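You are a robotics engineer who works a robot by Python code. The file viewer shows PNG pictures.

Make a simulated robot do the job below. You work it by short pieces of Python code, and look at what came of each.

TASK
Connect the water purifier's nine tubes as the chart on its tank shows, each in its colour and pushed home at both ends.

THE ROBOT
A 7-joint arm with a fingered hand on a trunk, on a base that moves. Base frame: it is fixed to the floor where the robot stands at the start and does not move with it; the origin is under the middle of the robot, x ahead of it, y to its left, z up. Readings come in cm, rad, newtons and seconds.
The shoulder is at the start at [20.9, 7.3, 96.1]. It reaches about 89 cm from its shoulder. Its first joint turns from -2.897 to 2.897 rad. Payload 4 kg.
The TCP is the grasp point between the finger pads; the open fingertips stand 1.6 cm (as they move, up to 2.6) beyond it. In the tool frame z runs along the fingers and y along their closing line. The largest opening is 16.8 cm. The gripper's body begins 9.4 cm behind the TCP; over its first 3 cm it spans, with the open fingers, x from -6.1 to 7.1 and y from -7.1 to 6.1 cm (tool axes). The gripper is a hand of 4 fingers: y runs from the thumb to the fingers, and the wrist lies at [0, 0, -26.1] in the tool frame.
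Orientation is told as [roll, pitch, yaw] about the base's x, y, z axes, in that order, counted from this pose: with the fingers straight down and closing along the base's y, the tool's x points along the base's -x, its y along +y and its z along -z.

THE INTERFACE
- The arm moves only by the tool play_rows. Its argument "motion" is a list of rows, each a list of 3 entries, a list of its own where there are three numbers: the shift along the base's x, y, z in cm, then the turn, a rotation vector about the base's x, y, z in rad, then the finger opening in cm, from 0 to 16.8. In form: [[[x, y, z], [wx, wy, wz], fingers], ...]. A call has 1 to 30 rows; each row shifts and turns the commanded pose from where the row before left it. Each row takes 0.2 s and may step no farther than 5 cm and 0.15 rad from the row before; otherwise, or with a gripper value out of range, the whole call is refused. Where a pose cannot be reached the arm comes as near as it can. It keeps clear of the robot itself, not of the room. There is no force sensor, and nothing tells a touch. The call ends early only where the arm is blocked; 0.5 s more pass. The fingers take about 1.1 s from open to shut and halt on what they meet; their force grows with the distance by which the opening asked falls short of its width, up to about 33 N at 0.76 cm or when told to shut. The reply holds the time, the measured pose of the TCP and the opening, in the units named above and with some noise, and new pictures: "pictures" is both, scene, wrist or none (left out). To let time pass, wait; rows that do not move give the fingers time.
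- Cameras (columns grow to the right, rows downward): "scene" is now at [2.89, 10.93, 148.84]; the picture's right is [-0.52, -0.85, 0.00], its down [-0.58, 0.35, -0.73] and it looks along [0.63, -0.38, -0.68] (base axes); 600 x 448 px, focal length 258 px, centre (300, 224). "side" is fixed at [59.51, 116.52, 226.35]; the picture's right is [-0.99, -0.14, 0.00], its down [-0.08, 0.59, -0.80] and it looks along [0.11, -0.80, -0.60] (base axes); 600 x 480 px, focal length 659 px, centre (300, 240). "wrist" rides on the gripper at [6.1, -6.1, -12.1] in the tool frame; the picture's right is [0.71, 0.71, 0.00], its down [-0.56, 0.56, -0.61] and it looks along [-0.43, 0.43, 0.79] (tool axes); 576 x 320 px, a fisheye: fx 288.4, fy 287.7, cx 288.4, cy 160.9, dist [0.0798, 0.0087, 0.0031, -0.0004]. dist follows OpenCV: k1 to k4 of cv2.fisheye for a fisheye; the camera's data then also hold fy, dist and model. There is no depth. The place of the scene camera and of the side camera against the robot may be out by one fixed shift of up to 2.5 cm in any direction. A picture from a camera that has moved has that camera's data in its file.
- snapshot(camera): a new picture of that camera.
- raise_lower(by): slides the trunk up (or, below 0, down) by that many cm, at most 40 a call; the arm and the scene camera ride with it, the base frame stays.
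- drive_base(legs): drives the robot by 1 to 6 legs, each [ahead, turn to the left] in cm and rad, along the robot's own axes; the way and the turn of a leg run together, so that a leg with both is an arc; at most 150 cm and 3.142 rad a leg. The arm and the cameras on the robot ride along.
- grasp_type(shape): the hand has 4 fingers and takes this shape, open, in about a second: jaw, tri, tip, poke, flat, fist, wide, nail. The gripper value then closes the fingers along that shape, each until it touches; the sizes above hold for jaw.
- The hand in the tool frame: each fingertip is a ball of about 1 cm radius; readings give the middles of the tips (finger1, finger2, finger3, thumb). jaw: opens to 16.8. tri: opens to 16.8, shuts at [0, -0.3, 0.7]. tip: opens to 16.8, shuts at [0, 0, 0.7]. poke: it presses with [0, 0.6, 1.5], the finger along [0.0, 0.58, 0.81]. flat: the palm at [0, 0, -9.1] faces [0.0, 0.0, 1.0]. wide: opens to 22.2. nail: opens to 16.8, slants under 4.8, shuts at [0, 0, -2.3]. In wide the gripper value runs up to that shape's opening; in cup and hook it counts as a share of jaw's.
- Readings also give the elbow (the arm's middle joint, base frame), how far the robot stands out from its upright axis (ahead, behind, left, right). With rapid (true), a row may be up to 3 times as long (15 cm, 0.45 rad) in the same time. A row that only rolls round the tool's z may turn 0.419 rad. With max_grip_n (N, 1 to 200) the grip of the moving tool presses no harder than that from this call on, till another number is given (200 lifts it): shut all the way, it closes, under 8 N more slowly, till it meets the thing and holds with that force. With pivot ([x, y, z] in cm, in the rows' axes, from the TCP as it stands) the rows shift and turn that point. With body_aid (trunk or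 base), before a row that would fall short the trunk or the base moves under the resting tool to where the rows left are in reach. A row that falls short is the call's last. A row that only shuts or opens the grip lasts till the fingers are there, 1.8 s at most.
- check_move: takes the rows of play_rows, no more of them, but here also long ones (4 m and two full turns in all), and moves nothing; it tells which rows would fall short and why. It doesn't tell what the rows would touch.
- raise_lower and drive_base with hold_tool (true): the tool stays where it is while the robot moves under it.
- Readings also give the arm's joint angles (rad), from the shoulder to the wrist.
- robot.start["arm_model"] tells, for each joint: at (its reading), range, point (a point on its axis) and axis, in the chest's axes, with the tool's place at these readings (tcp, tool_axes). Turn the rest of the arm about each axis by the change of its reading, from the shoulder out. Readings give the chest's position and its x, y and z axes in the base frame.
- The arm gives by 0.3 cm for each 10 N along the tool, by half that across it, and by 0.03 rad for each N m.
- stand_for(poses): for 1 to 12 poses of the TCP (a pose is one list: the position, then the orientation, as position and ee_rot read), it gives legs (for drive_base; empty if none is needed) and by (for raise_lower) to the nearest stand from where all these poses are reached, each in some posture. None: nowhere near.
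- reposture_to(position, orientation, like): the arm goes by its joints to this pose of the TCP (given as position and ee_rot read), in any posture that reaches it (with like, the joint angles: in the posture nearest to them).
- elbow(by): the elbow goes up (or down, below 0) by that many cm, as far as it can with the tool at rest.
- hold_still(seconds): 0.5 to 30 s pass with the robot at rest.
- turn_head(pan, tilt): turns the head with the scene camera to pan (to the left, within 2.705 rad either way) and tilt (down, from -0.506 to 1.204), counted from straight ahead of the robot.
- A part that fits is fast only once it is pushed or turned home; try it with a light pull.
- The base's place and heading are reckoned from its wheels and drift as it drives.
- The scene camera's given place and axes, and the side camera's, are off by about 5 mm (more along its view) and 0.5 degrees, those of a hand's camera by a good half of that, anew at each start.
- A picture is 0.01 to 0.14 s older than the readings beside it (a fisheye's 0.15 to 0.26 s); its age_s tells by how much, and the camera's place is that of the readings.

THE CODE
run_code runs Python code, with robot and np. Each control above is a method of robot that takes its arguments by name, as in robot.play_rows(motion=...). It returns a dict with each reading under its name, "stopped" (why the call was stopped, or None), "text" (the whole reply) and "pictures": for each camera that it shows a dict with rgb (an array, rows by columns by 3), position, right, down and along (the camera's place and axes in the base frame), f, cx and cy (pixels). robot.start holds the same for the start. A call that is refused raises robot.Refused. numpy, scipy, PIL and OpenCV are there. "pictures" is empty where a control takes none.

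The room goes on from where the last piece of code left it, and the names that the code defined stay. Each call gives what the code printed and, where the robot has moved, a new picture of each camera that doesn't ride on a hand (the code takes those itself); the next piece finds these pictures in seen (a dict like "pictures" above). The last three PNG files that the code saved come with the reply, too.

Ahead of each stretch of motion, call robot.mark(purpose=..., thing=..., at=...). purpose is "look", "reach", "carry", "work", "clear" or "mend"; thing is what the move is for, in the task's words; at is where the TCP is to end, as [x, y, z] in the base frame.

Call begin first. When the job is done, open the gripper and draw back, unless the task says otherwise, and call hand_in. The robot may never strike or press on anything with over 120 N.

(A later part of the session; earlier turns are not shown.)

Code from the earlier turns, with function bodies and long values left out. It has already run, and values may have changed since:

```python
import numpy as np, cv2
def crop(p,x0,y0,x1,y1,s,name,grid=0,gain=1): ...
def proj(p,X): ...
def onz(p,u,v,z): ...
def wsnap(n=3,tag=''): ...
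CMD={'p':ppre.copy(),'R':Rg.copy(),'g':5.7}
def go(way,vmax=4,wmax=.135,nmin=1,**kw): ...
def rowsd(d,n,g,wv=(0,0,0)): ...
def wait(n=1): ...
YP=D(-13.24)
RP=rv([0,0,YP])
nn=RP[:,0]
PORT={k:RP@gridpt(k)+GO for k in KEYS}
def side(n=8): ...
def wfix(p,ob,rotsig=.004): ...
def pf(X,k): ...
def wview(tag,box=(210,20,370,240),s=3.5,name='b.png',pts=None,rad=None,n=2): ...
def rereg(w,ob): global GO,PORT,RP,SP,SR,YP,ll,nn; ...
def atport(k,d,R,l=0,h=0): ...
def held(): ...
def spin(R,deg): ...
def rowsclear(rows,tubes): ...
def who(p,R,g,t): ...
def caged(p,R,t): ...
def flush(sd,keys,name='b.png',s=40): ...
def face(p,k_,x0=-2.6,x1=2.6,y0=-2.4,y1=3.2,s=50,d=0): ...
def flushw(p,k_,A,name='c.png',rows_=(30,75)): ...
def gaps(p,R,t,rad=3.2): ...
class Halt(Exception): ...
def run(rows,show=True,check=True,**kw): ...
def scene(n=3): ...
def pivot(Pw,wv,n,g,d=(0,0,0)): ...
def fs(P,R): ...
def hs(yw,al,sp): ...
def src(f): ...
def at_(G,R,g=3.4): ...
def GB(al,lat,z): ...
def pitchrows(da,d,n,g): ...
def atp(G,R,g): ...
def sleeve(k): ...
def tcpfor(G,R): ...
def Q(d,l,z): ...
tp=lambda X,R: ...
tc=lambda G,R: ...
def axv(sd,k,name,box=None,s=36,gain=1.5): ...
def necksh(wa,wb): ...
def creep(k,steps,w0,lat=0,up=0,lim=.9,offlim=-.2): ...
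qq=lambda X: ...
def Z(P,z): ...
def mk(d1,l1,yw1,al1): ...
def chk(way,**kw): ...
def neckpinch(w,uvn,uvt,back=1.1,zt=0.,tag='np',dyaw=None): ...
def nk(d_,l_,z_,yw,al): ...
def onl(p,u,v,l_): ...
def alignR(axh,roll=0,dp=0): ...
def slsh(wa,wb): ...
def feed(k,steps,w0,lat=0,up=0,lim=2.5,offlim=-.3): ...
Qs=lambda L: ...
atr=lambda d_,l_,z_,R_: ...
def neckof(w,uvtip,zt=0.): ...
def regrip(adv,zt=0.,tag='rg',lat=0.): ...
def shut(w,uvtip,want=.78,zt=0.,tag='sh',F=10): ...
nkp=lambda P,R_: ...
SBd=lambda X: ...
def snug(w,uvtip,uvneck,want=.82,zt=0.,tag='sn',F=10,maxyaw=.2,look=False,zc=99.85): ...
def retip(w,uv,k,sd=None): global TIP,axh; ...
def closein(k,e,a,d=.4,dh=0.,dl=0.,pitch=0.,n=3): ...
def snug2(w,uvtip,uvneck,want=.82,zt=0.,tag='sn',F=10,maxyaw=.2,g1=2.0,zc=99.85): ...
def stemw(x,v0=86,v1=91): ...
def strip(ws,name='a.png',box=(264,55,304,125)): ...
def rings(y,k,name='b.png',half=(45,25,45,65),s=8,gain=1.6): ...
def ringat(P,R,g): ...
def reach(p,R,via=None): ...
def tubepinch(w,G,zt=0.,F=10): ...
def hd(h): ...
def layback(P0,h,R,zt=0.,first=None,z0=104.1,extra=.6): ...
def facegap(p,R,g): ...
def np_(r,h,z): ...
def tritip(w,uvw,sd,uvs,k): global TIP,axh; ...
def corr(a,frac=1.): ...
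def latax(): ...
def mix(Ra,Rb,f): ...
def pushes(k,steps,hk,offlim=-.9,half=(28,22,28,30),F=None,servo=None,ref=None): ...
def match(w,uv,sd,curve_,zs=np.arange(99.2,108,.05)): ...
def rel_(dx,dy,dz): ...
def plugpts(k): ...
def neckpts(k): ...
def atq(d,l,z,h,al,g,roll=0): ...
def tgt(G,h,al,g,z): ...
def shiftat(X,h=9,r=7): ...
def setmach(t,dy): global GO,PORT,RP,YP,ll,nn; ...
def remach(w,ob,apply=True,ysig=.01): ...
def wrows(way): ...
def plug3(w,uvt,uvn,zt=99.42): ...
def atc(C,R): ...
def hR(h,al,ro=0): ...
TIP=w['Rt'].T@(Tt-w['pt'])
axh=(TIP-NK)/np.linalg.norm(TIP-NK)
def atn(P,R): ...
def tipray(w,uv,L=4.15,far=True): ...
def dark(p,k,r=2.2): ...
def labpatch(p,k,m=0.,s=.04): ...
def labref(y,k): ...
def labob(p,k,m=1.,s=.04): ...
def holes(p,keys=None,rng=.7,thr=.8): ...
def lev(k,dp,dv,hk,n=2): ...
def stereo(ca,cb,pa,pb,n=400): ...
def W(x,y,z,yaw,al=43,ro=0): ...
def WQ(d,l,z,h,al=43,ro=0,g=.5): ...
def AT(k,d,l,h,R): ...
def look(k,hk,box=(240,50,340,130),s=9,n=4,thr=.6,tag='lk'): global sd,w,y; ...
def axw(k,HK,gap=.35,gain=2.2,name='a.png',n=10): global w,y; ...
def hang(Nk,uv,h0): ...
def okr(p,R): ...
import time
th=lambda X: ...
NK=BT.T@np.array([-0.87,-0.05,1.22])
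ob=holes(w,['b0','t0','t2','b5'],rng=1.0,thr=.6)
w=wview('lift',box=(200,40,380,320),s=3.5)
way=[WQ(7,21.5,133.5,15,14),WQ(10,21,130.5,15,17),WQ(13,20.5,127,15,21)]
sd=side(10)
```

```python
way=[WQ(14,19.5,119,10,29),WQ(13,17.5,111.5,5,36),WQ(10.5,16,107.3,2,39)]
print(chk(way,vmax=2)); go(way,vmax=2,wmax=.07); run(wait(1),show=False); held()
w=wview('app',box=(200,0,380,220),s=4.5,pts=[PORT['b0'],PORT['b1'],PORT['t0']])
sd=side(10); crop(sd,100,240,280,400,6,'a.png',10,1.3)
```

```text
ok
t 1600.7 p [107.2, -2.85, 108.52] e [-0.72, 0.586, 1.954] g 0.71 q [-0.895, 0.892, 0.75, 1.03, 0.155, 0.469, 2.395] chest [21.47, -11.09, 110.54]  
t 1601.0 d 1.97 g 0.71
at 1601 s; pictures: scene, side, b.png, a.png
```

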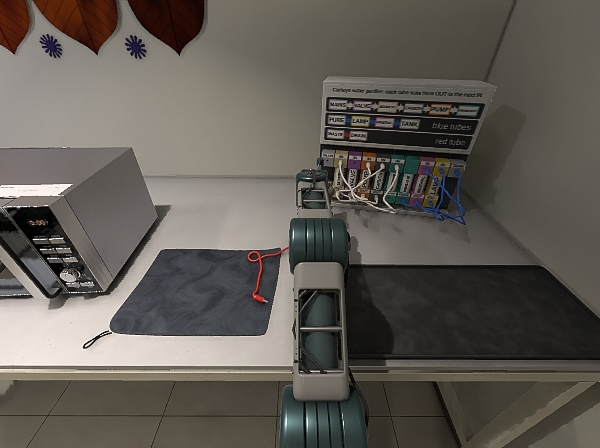

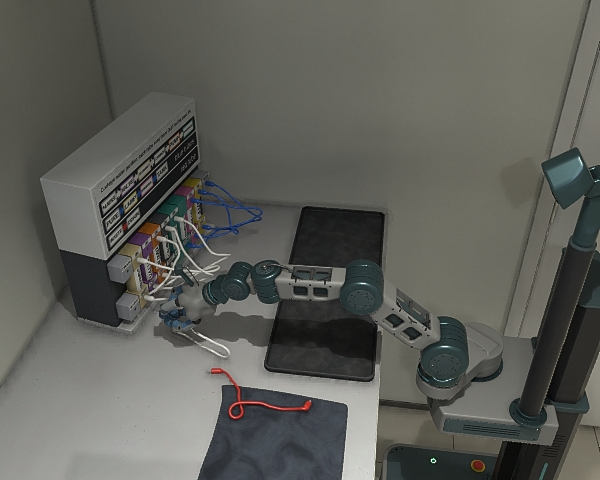

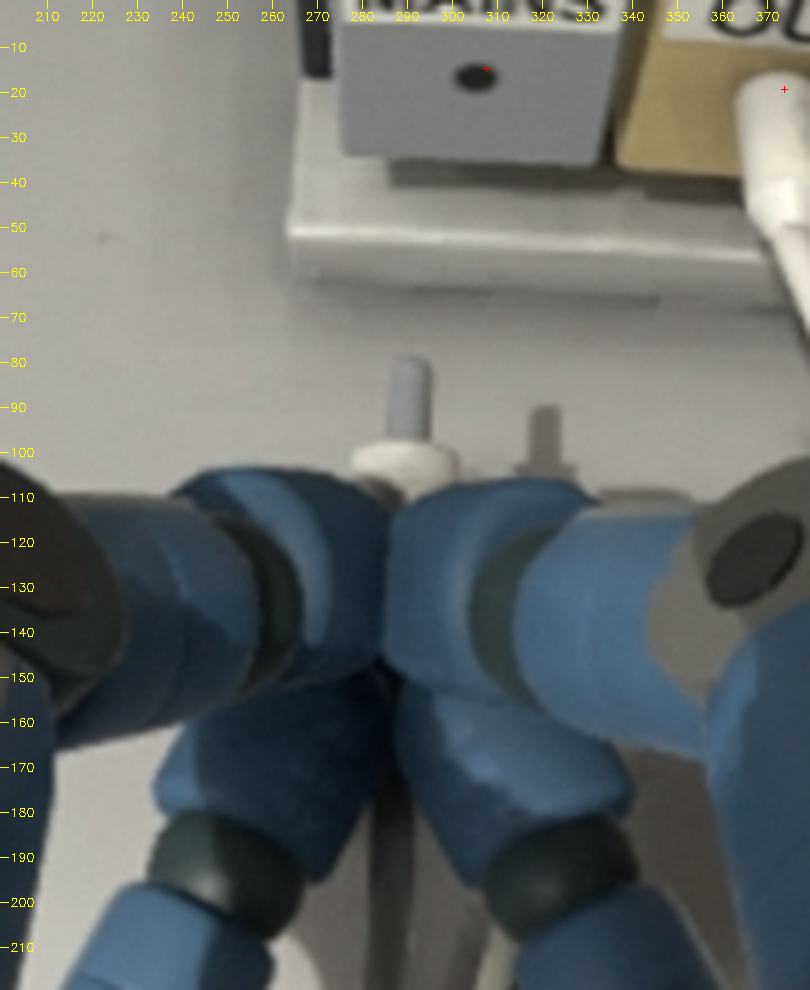

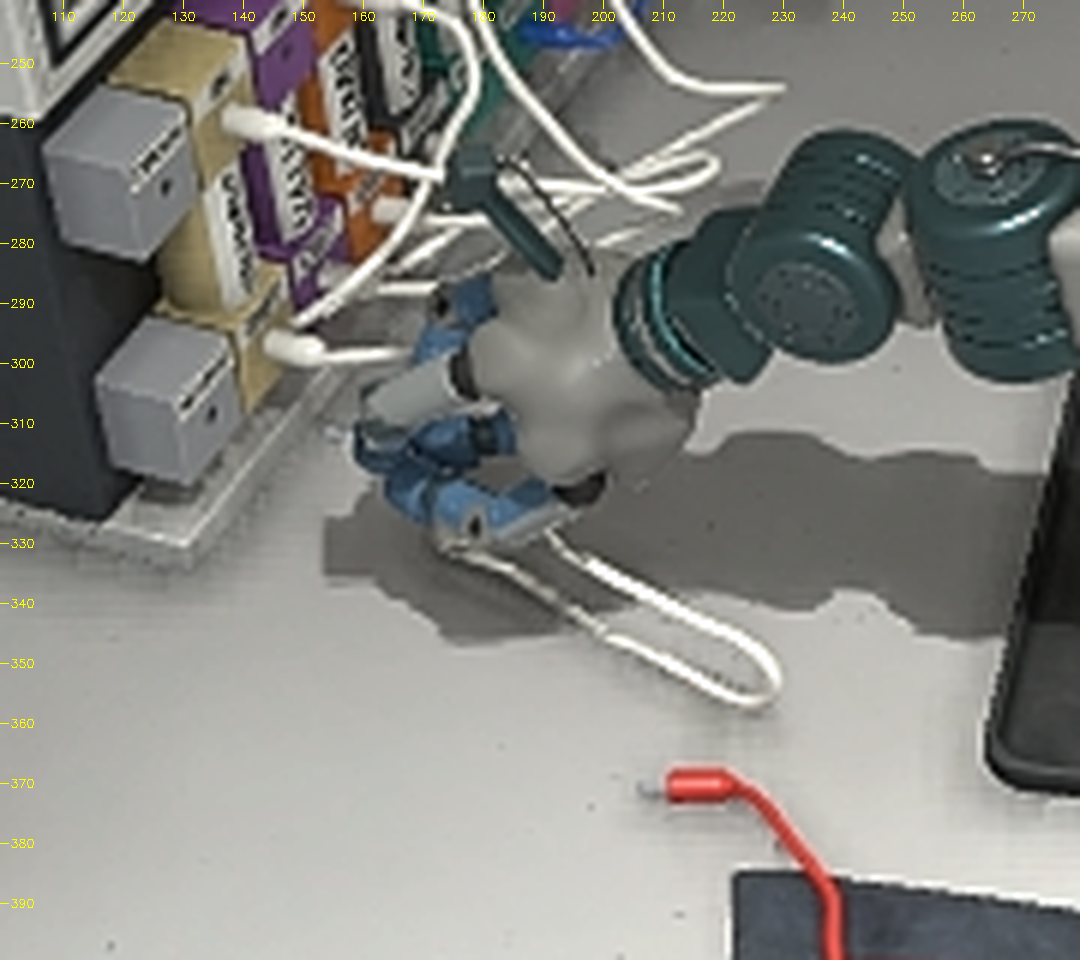

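```python
w=wsnap(8,'x'); crop(w,100,0,480,320,3,'b.png',20,2.2)
sd=side(16); crop(sd,145,300,240,365,11,'a.png',5,1.7)
for uv in ((176,330.5),(185,334),(200,345),(215,353),(225,357),(229,353),(224,347),(210,340),(198,334),(191,328)):
    print(uv,qq(onz(sd,*uv,99.4)),qq(onz(sd,*uv,102)),qq(onz(sd,*uv,104.5)))
```

```text
(176, 330.5) [[10.28 12.86 99.4 ]] [[ 11.81  15.13 102.  ]] [[ 13.28  17.31 104.5 ]]
(185, 334) [[13.18 13.24 99.4 ]] [[ 14.65  15.49 102.  ]] [[ 16.06  17.66 104.5 ]]
(200, 345) [[18.78 15.55 99.4 ]] [[ 20.13  17.76 102.  ]] [[ 21.43  19.88 104.5 ]]
(215, 353) [[23.73 16.82 99.4 ]] [[ 24.98  19.01 102.  ]] [[ 26.18  21.11 104.5 ]]
(225, 357) [[26.76 17.23 99.4 ]] [[ 27.94  19.41 102.  ]] [[ 29.08  21.5  104.5 ]]
(229, 353) [[27.15 15.61 99.4 ]] [[ 28.32  17.81 102.  ]] [[ 29.46  19.94 104.5 ]]
(224, 347) [[25.03 14.09 99.4 ]] [[ 26.25  16.33 102.  ]] [[ 27.42  18.48 104.5 ]]
(210, 340) [[20.46 13.01 99.4 ]] [[ 21.77  15.27 102.  ]] [[ 23.04  17.45 104.5 ]]
(198, 334) [[16.46 12.07 99.4 ]] [[ 17.86  14.35 102.  ]] [[ 19.2   16.54 104.5 ]]
(191, 328) [[13.65 10.65 99.4 ]] [[ 15.11  12.96 102.  ]] [[ 16.51  15.18 104.5 ]]
at 1601 s; pictures: b.png, a.png
```

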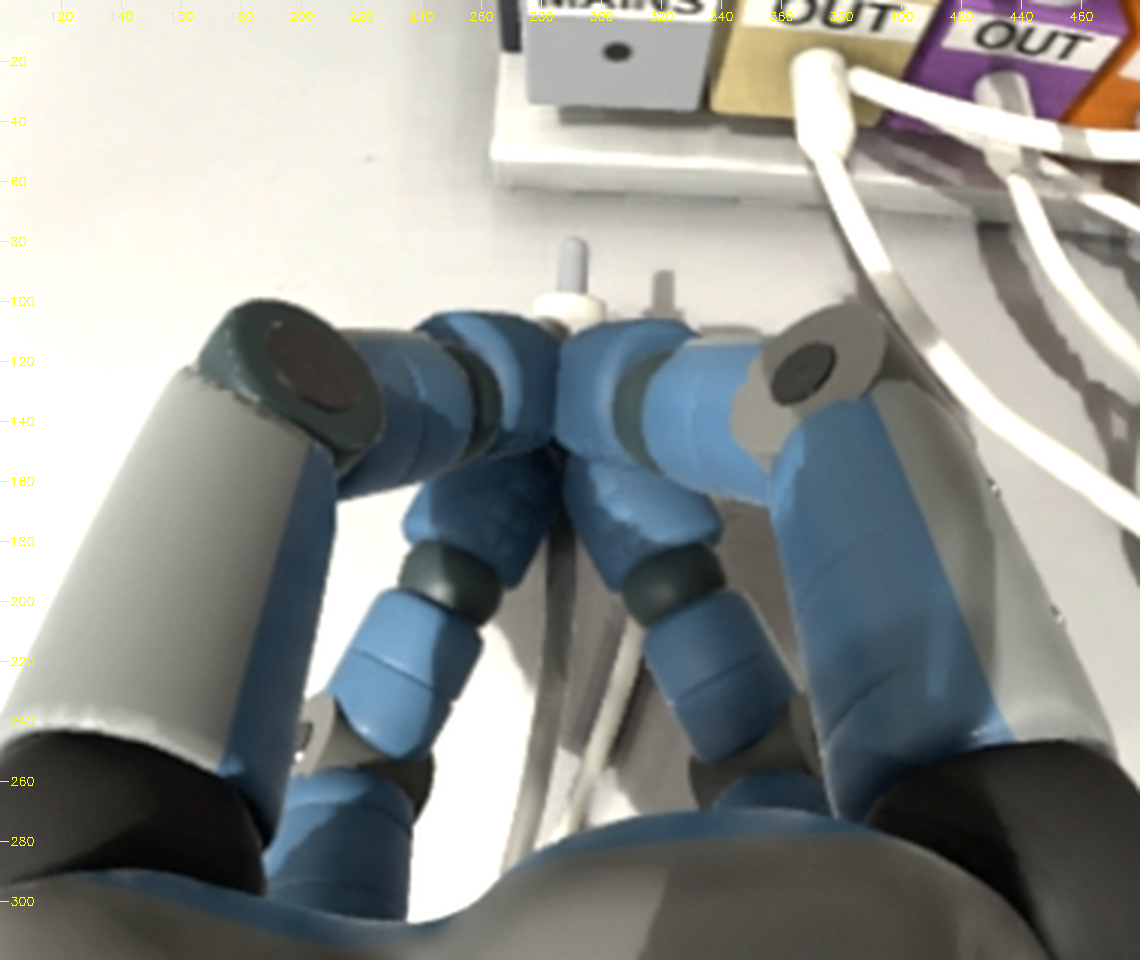

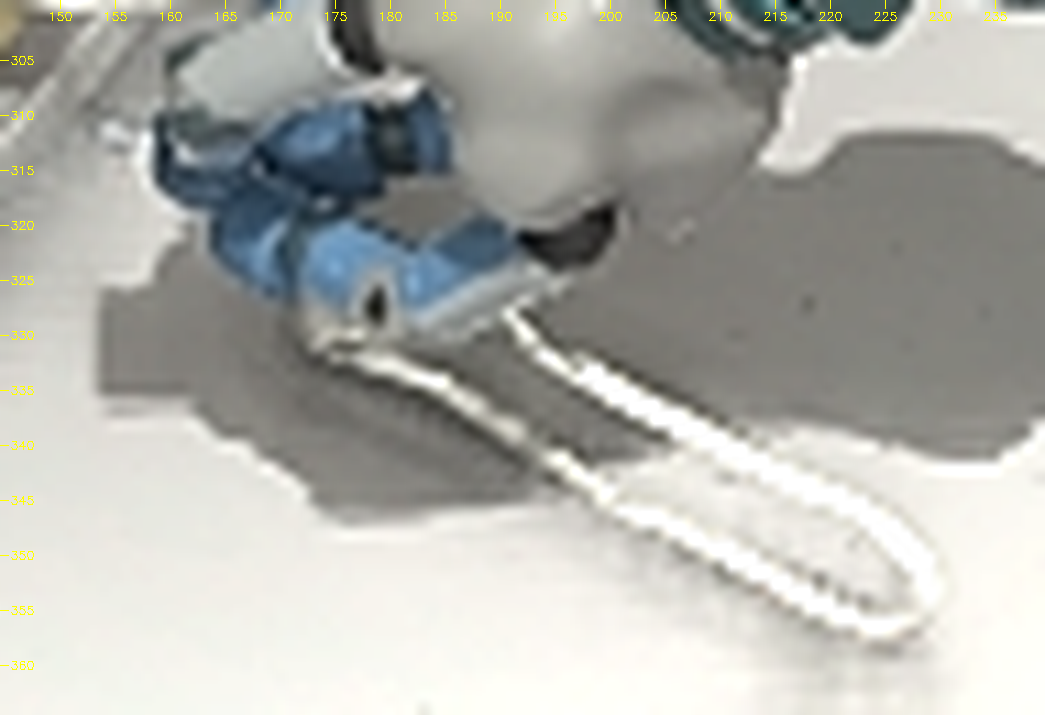

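```python
ob=holes(w,['b0'],rng=1.0,thr=.6); print(ob, ob['b0']-proj(w,PORT['b0'])); y=wfix(w,ob); print(y['corr'])
e,a=tritip(y,(290.7,79.5),sd,(153.7,311.2),'b0')
Rf=alignR(axh,0,0); print(np.degrees(np.arcsin(-Rf[2,2])), 'off',RP.T@(y['pt']-CMD['p']))
way=[WQ(10,20,111.5,5,37),WQ(7.3,26,111,8,35),WQ(6,28.5,107,8,36),WQ(6,23,106.2,4,38)]
print(chk(way,vmax=2)); print([okr(*x[:2]) for x in way])
crop(sd,145,300,175,325,30,'a.png',2,1.3)
```

```text
{'b0': array([305.34,  16.92])} [-2.23  2.23]
[ 0.08 -0.17  0.11 -0.   -0.   -0.  ]
tip [-6.48  0.9   1.85] res [0.02, 0.02] len 4.17 axis [ 0.99 -0.    0.15] rel 47.4 -2.0
47.4169865372115 off [-0.11 -0.09 -0.03]
ok
['ok', 'ok', 'ok', 'ok']
at 1601 s; pictures: scene, side, a.png
```

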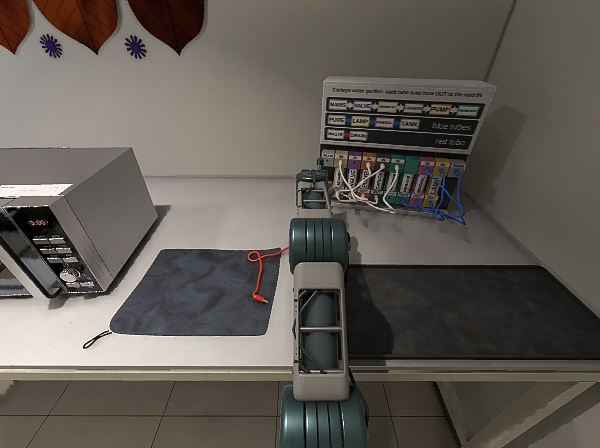

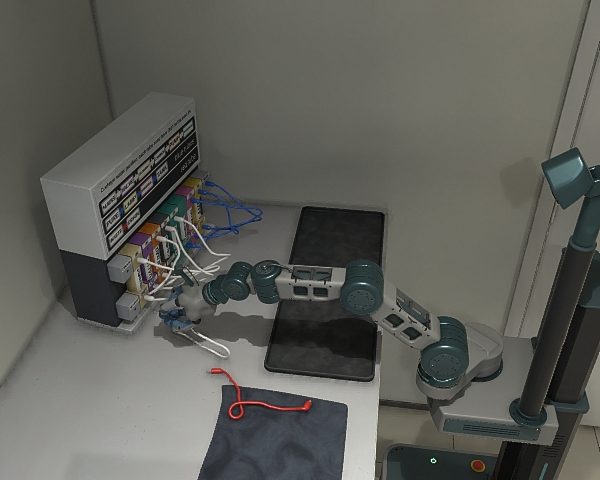

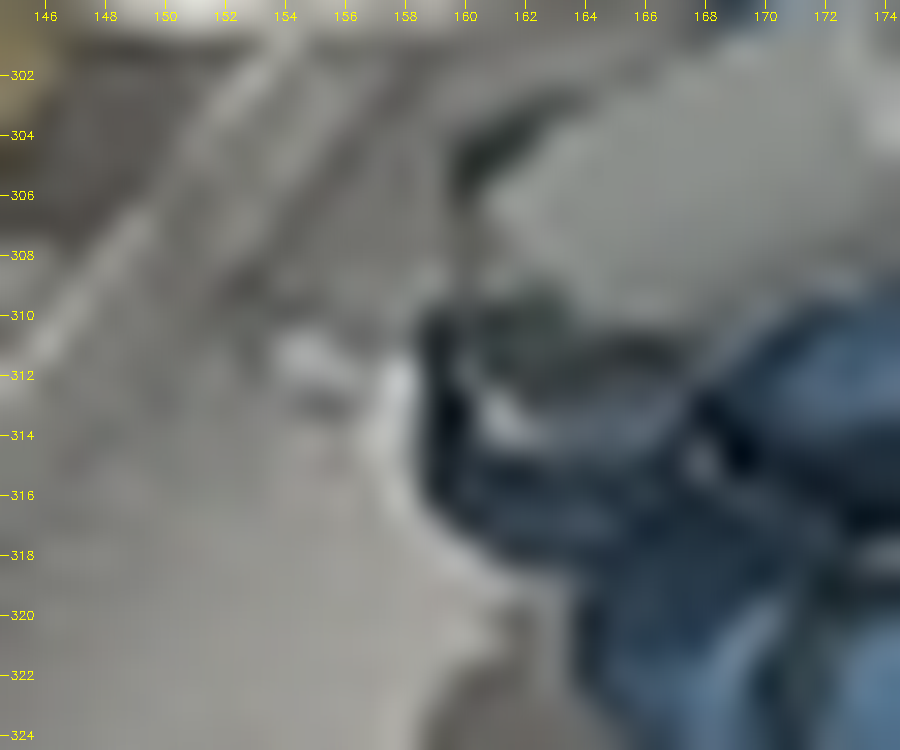

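```python
way=[WQ(10,20,111.5,5,37),WQ(7.3,26,111,8,35),WQ(6,28.5,107,8,36)]
go(way,vmax=2,wmax=.07); run(wait(1),show=False); held()
w=wview('app',box=(150,0,450,320),s=3,pts=[PORT['b0'],PORT['b1'],PORT['t0']])
sd=side(10); crop(sd,100,280,260,400,7,'a.png',10,1.3)
```

```text
t 1603.4 p [114.06, 8.36, 108.37] e [-0.769, 0.606, 2.028] g 0.71 q [-0.574, 0.291, 1.066, 0.503, 0.354, 0.632, 2.356] chest [21.49, -11.09, 110.54]  
t 1603.9 d 1.97 g 0.71
at 1604 s; pictures: scene, side, b.png, a.png
```

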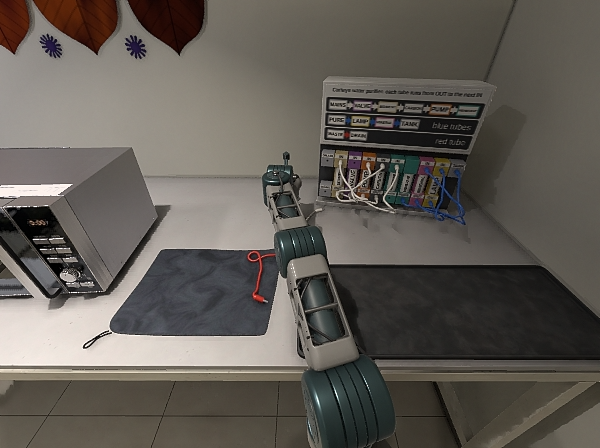

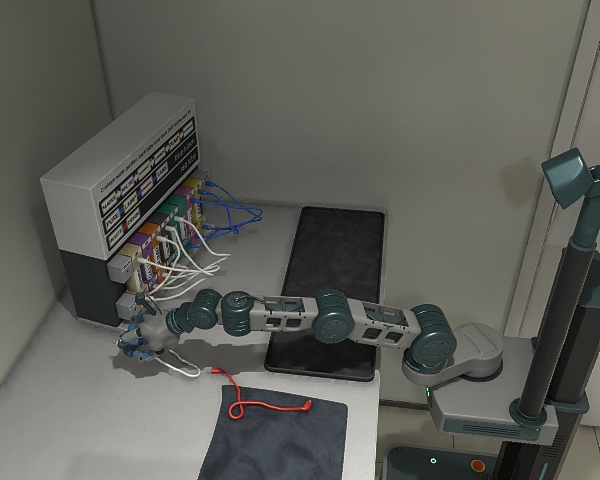

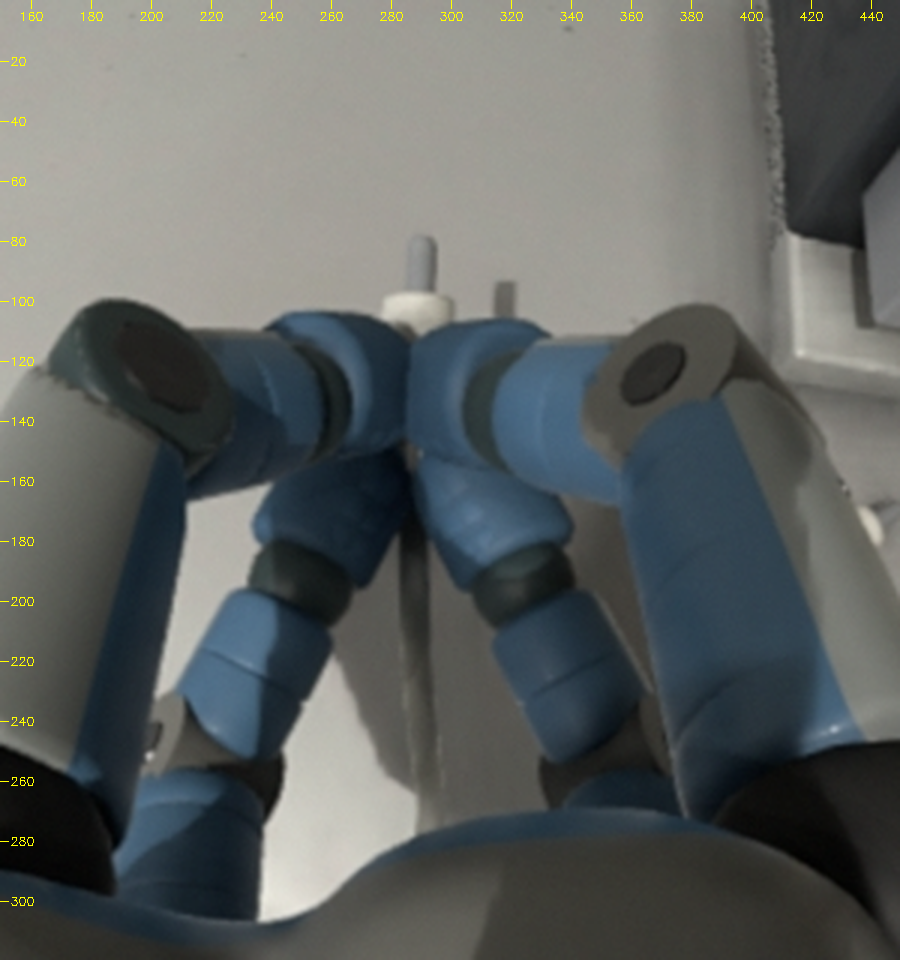

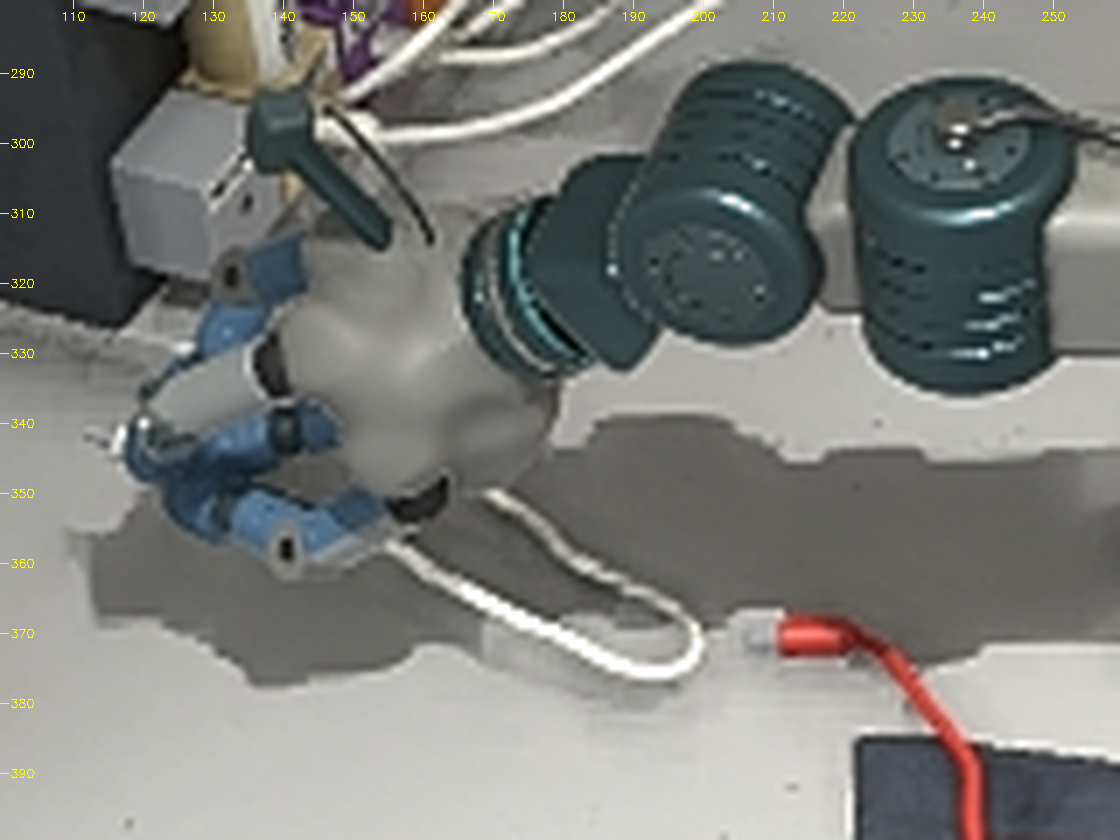

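```python
print(qq(onz(w,440,175,99.75)))
way=[WQ(6.5,31,108.5,8,37,25),WQ(7,33,108.5,8,38,55)]
print(chk(way,vmax=2,wmax=.1)); go(way,vmax=2,wmax=.1); run(wait(1),show=False); held()
w=wview('app',box=(100,0,480,320),s=2.5,pts=[PORT['b0'],PORT['b1'],PORT['t0']])
sd=side(10); crop(sd,90,290,250,410,7,'a.png',10,1.3)
```

```text
[[ 4.42 15.58 99.75]]
would fall short: row 8, 9, 10 (row 8: joint 7 at its end (1 is at the shoulder); short by 0.3 cm and 0.087 ra /11
Traceback (most recent call last):
  File "code765", line 3, in <module>
    print(chk(way,vmax=2,wmax=.1)); go(way,vmax=2,wmax=.1); run(wait(1),show=False); held()
                                    ~~^^^^^^^^^^^^^^^^^^^^
  File "code17", line 22, in go
    def go(way,vmax=4,wmax=.135,nmin=1,**kw): return run(plan(way,vmax,wmax,nmin),**kw)
                                                     ~~~^^^^^^^^^^^^^^^^^^^^^^^^^^^^^^^
  File "code225", line 5, in run
    if not t.startswith('every row'): raise Halt('NOT RUN: '+t[:400])
                                      ^^^^^^^^^^^^^^^^^^^^^^^^^^^^^^^
Halt: NOT RUN: would fall short: row 8, 9, 10 (row 8: joint 7 at its end (1 is at the shoulder); short by 0.3 cm and 0.087 rad; another posture of the arm reaches the last pose; with body_aid the robot looks for a place from which the rows are in reach)
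fingertips at the last pose, as now bent (base frame): [[114.8, 11.1, 108.9], [113.9, 12.1, 107.9], [114.0, 13.3, 109.5], [115.0, 11.9, 110.1]]
at 1604 s; pictures: scene, side
```

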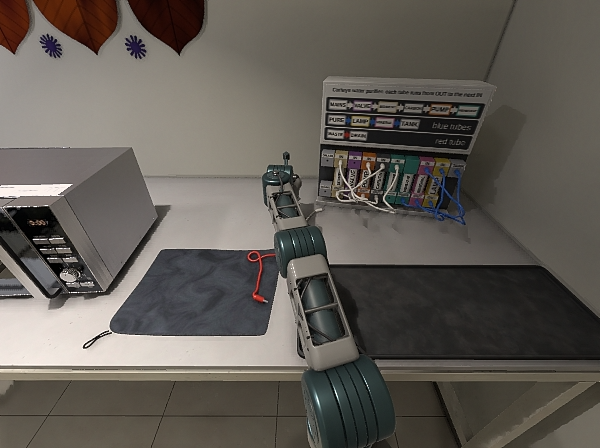

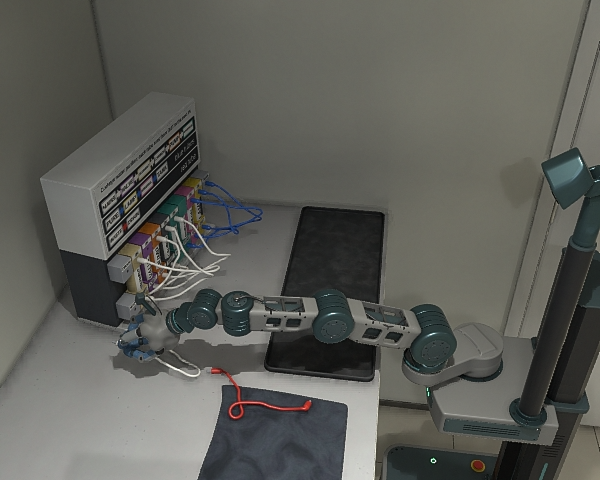

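```python
way=[WQ(7.5,29,114,10,30,8),WQ(8.5,28.5,122,12,24,15)]
print(chk(way,vmax=2,wmax=.1)); go(way,vmax=2,wmax=.1); run(wait(1),show=False); held()
w=wview('app',box=(100,0,480,320),s=2.5,pts=[PORT['b0'],PORT['b1'],PORT['t0']])
sd=side(10); crop(sd,90,270,250,400,7,'a.png',10,1.3)
```

```text
ok
t 1606.3 p [111.35, 8.48, 123.21] e [-1.117, 0.455, 1.898] g 0.71 q [-0.824, 0.728, 0.763, 0.712, -0.021, 0.499, 2.644] chest [21.58, -11.06, 110.67]  
t 1606.8 d 1.97 g 0.71
at 1608 s; pictures: scene, side, b.png, a.png
```

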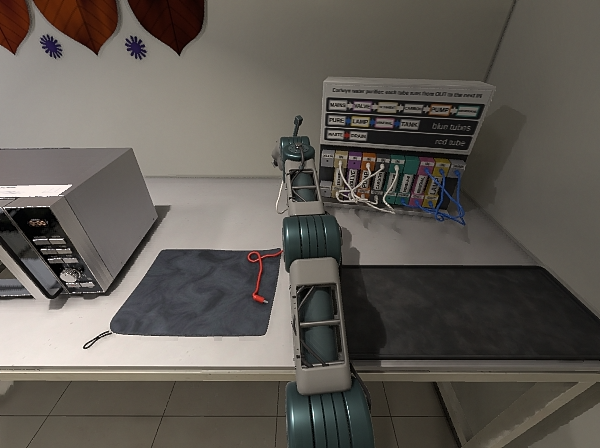

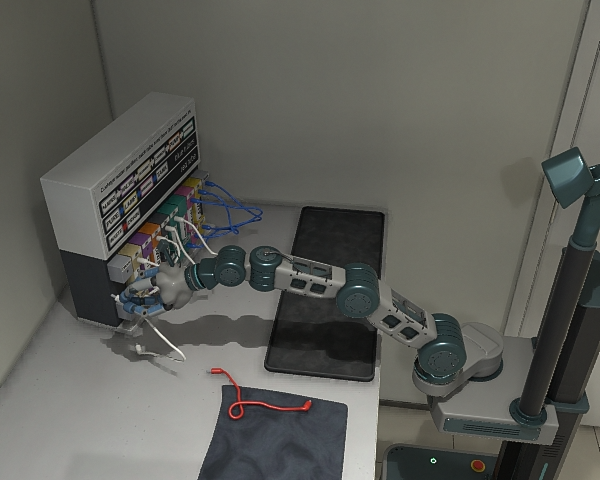

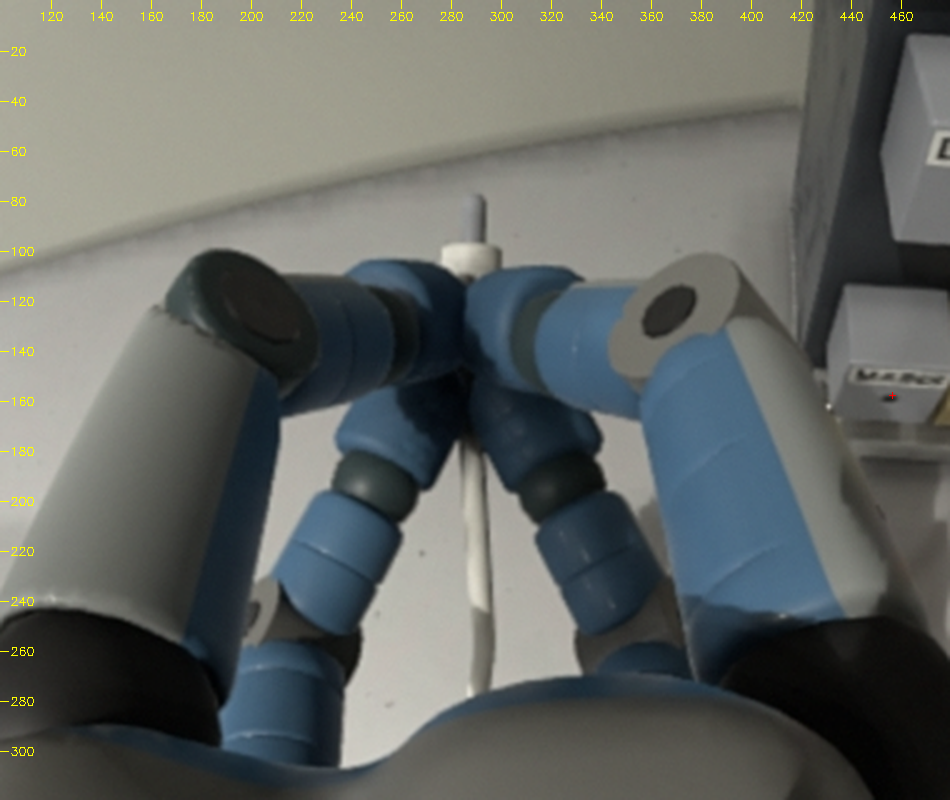

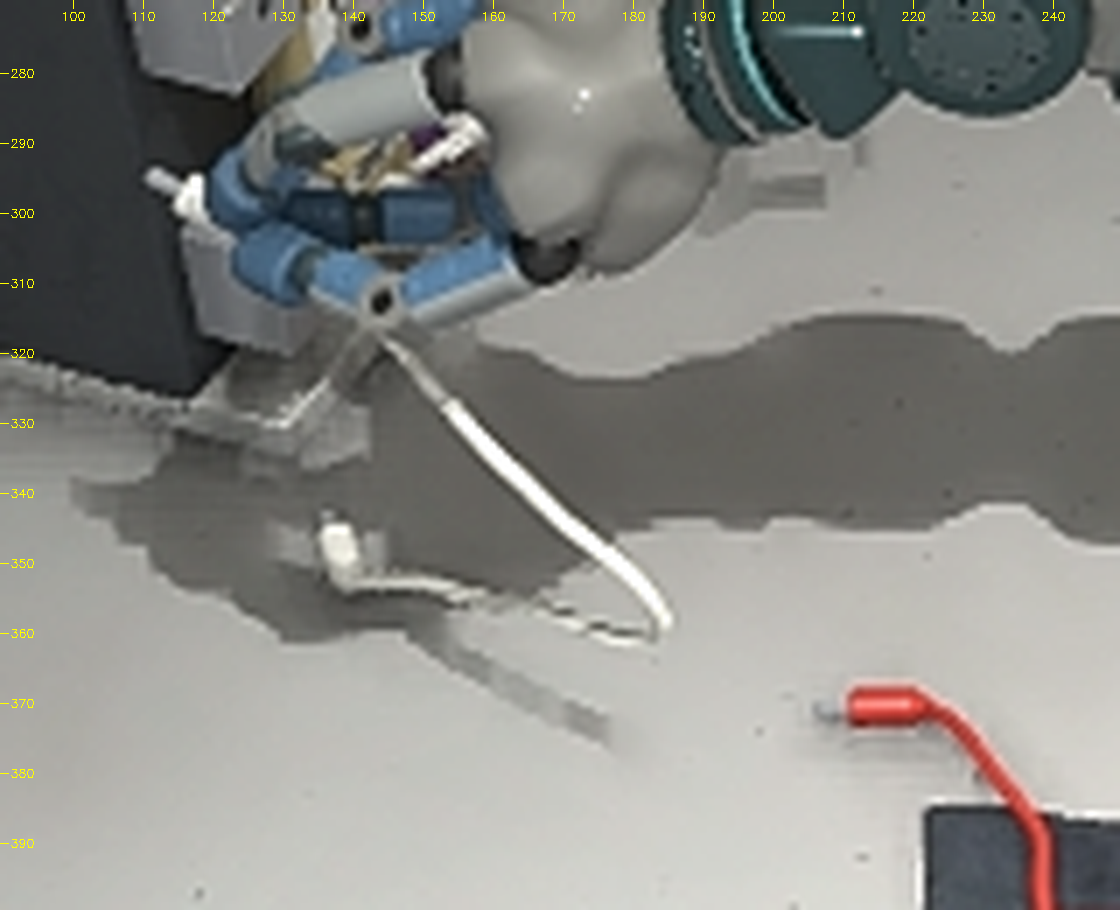

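```python
way=[WQ(10.5,22,119,8,28,15),WQ(11,17.2,114.5,4,33,12),WQ(9.5,15.8,109,1,38,6)]
print(chk(way,vmax=2,wmax=.1)); go(way,vmax=2,wmax=.1); run(wait(1),show=False); held()
w=wview('app',box=(100,0,480,320),s=2.5,pts=[PORT['b0'],PORT['b1'],PORT['t0']])
sd=side(10); crop(sd,90,270,250,400,7,'a.png',10,1.3)
```

```text
ok
t 1611.0 p [108.02, -3.47, 110.61] e [-0.802, 0.5, 1.895] g 0.71 q [-0.888, 0.939, 0.759, 0.939, 0.054, 0.529, 2.501] chest [21.55, -11.09, 109.93]  
t 1611.2 d 1.94 g 0.71
at 1611 s; pictures: scene, side, b.png, a.png
```

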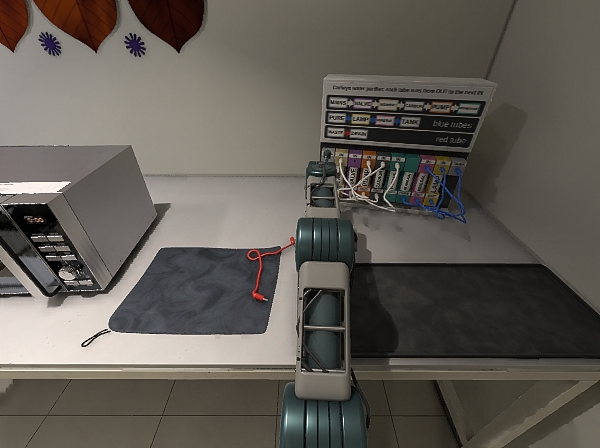

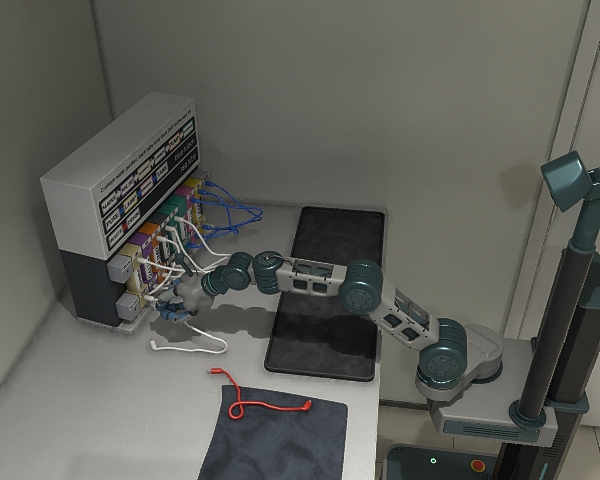

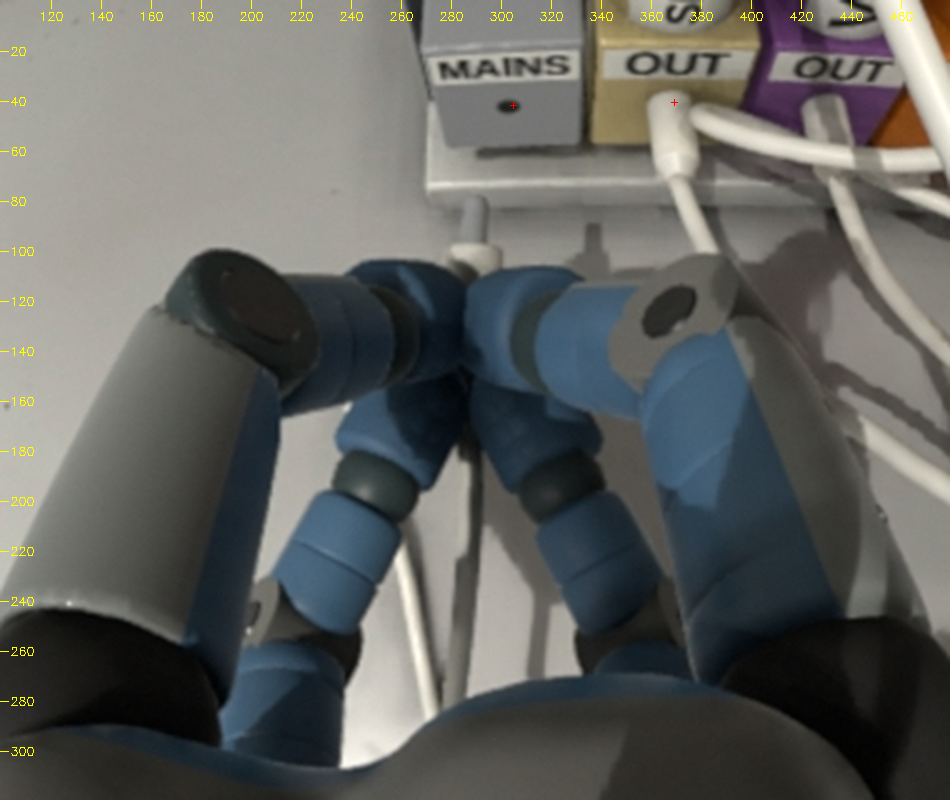

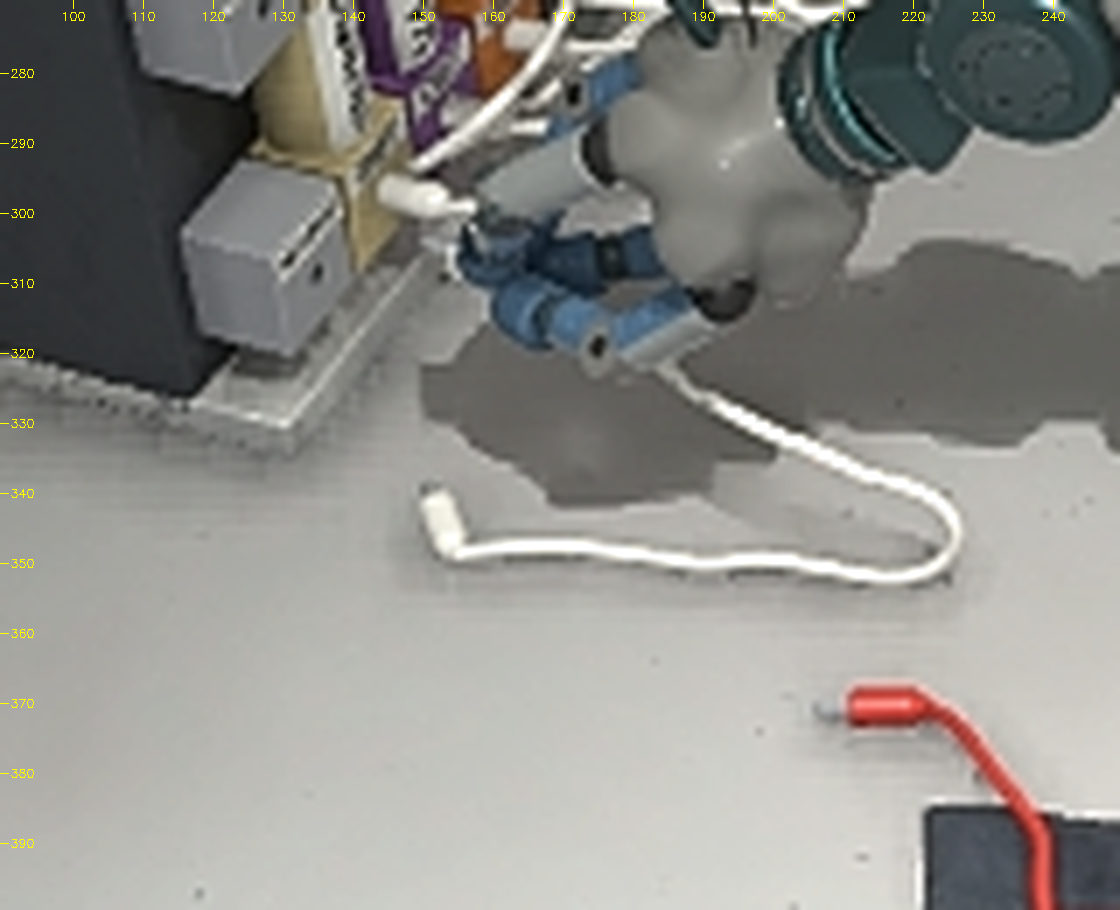

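```python
for ro in (0,6,12): print(ro,[(dp,okr(atn(PORT['b0']-1.9*nn,alignR(axh,ro,dp)),alignR(axh,ro,dp))) for dp in (0,-2,-4,-6,-8)])
w=wsnap(6,'x'); ob=holes(w,['b0'],rng=1.0,thr=.6); y=wfix(w,ob); offh=y['pt']-CMD['p']; print(offh,RP.T@offh, y['corr'])
crop(w,270,30,320,115,10,'b.png',5,1.6)
```

```text
0 [(0, '1.8'), (-2, '1.1'), (-4, '0.5'), (-6, 'ok'), (-8, 'ok')]
6 [(0, '1.1'), (-2, '0.4'), (-4, 'ok'), (-6, 'ok'), (-8, 'ok')]
12 [(0, '0.4'), (-2, 'ok'), (-4, 'ok'), (-6, 'ok'), (-8, 'ok')]
[-0.1  -0.13  0.02] [-0.07 -0.15  0.02] [ 0.   -0.14  0.02 -0.   -0.   -0.  ]
at 1611 s; pictures: scene, side, b.png
```

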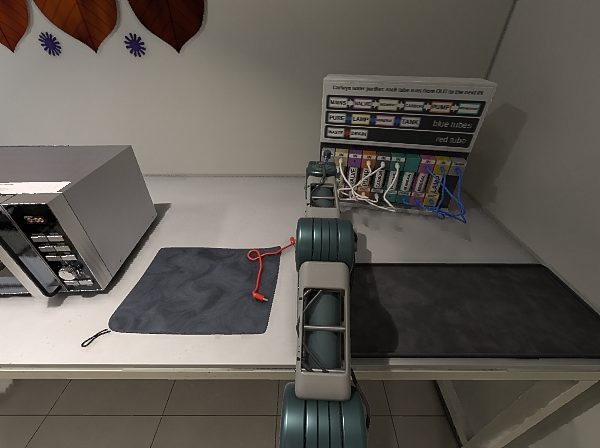

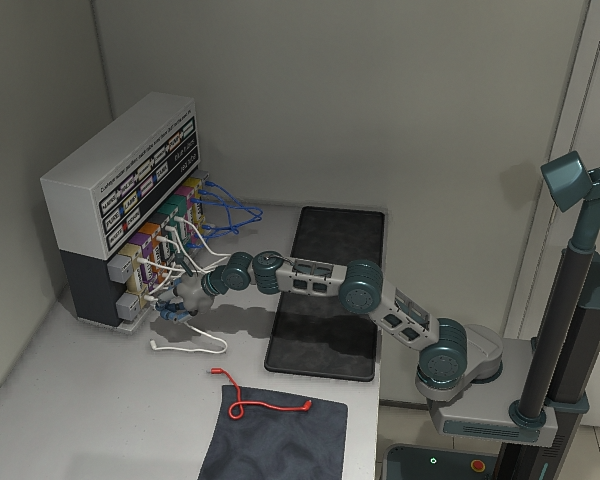

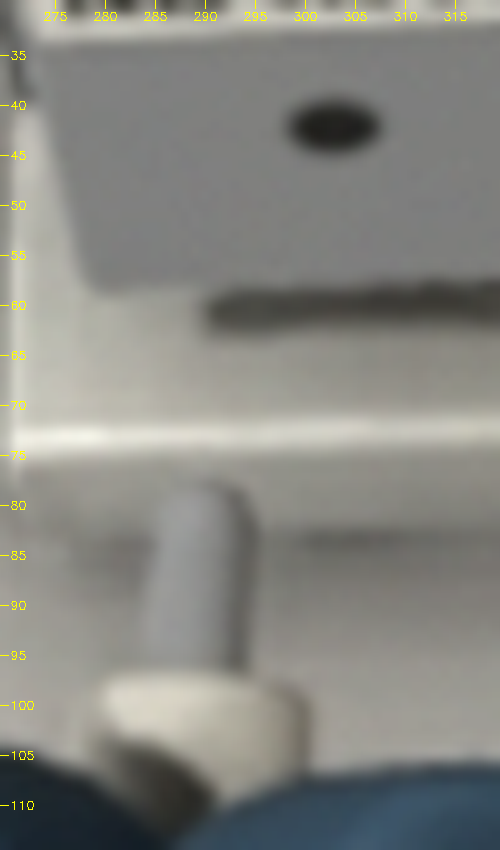

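```python
k='b0'; Rf=alignR(axh,8,-4)
way=[AT(k,3,.2,.8,mix(CMD['R'],Rf,.7)),AT(k,1.1,0,0,Rf)]
go(way,vmax=1.5,wmax=.06,show=False); run(wait(1),show=False); held()
look(k,['b0'],box=(255,40,325,120),s=10)
```

```text
t 1612.9 d 1.94 g 0.71
['b0'] tip [-1.11  0.08 -0.01] NK [-5.27  0.08 -0.3 ] off [-0.08 -0.07 -0.  ]
at 1613 s; pictures: scene, side, a.png, b.png
```

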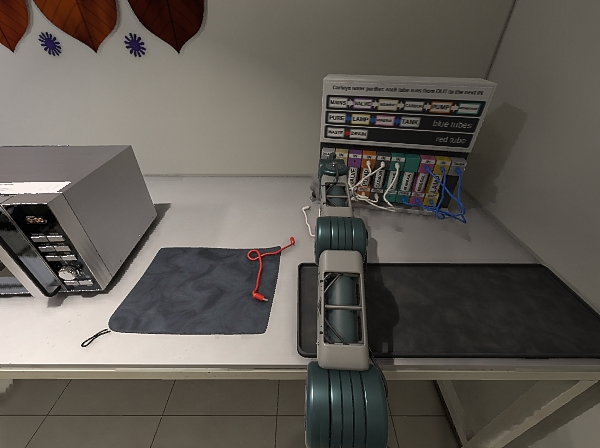

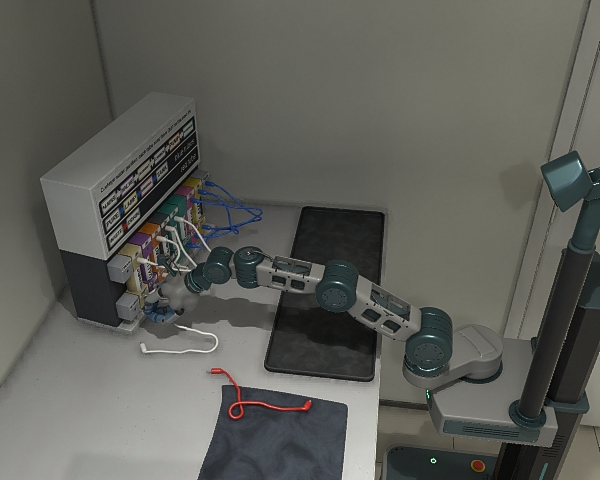

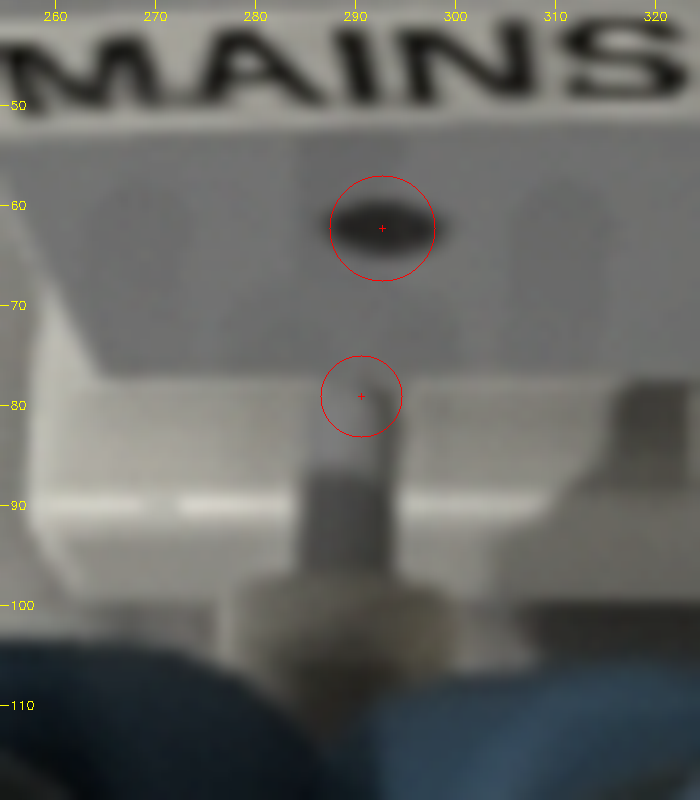

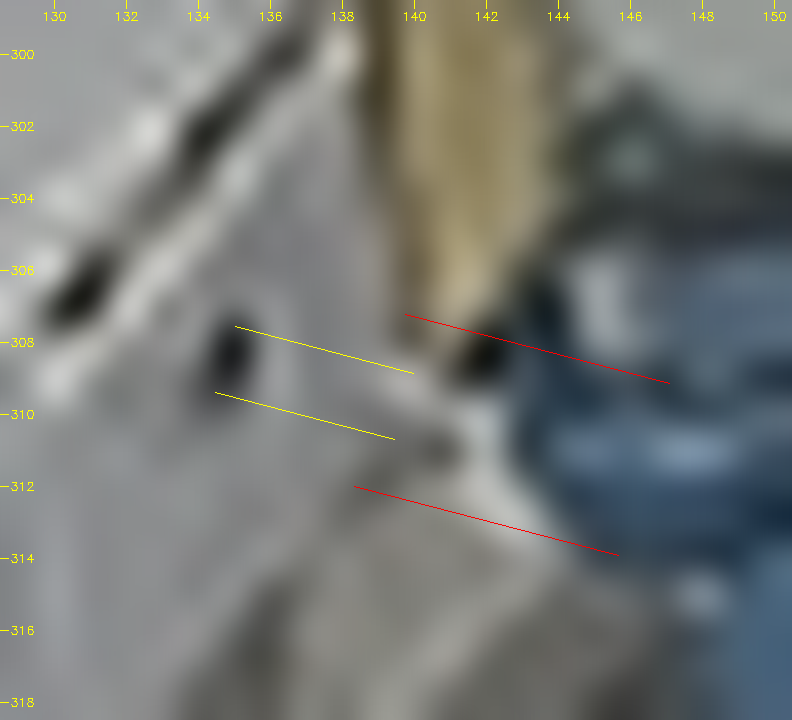

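```python
robot.mark(purpose='work',thing='white plug into MAINS',at=[float(x) for x in atport(k,-1.35,Rf)])
labref(y,k); HK=['L'+k]
run(rowsd(RP@np.array([.6,-.1,0]),1,.5)+wait(1),show=False,check=False)
w=wsnap(2,'f0'); w1=feed(k,[.3,.3,.3,.3],w)
ob=holes(w1,HK,thr=.6); y=wfix(w1,ob); print(ob.keys(),pf(y['pt']+y['Rt']@TIP,k),pf(y['pt']+y['Rt']@NK,k))
sd=side(12); axv(sd,k,'b.png')
```

```text
step 0.3 shift (np.float64(0.0), np.float64(1.0), 0.92) d 1.94 off [-0.16 -0.04  0.08] tip [-0.29  0.01  0.06]
step 0.3 shift (np.float64(0.2), np.float64(-0.2), 0.92) d 1.94 off [-0.06 -0.08 -0.13] tip [ 0.11 -0.03 -0.15]
step 0.3 shift (np.float64(1.8), np.float64(1.4), 0.92) d 1.94 off [-0.29  0.08 -0.08] tip [ 0.18  0.13 -0.09]
step 0.3 shift (np.float64(2.0), np.float64(2.4), 0.9) d 1.94 off [-0.26  0.09 -0.09] tip [ 0.51  0.15 -0.11]
dict_keys(['b0']) [ 0.56  0.09 -0.1 ] [-3.6   0.07 -0.37]
at 1617 s; pictures: scene, side, a.png, b.png
```

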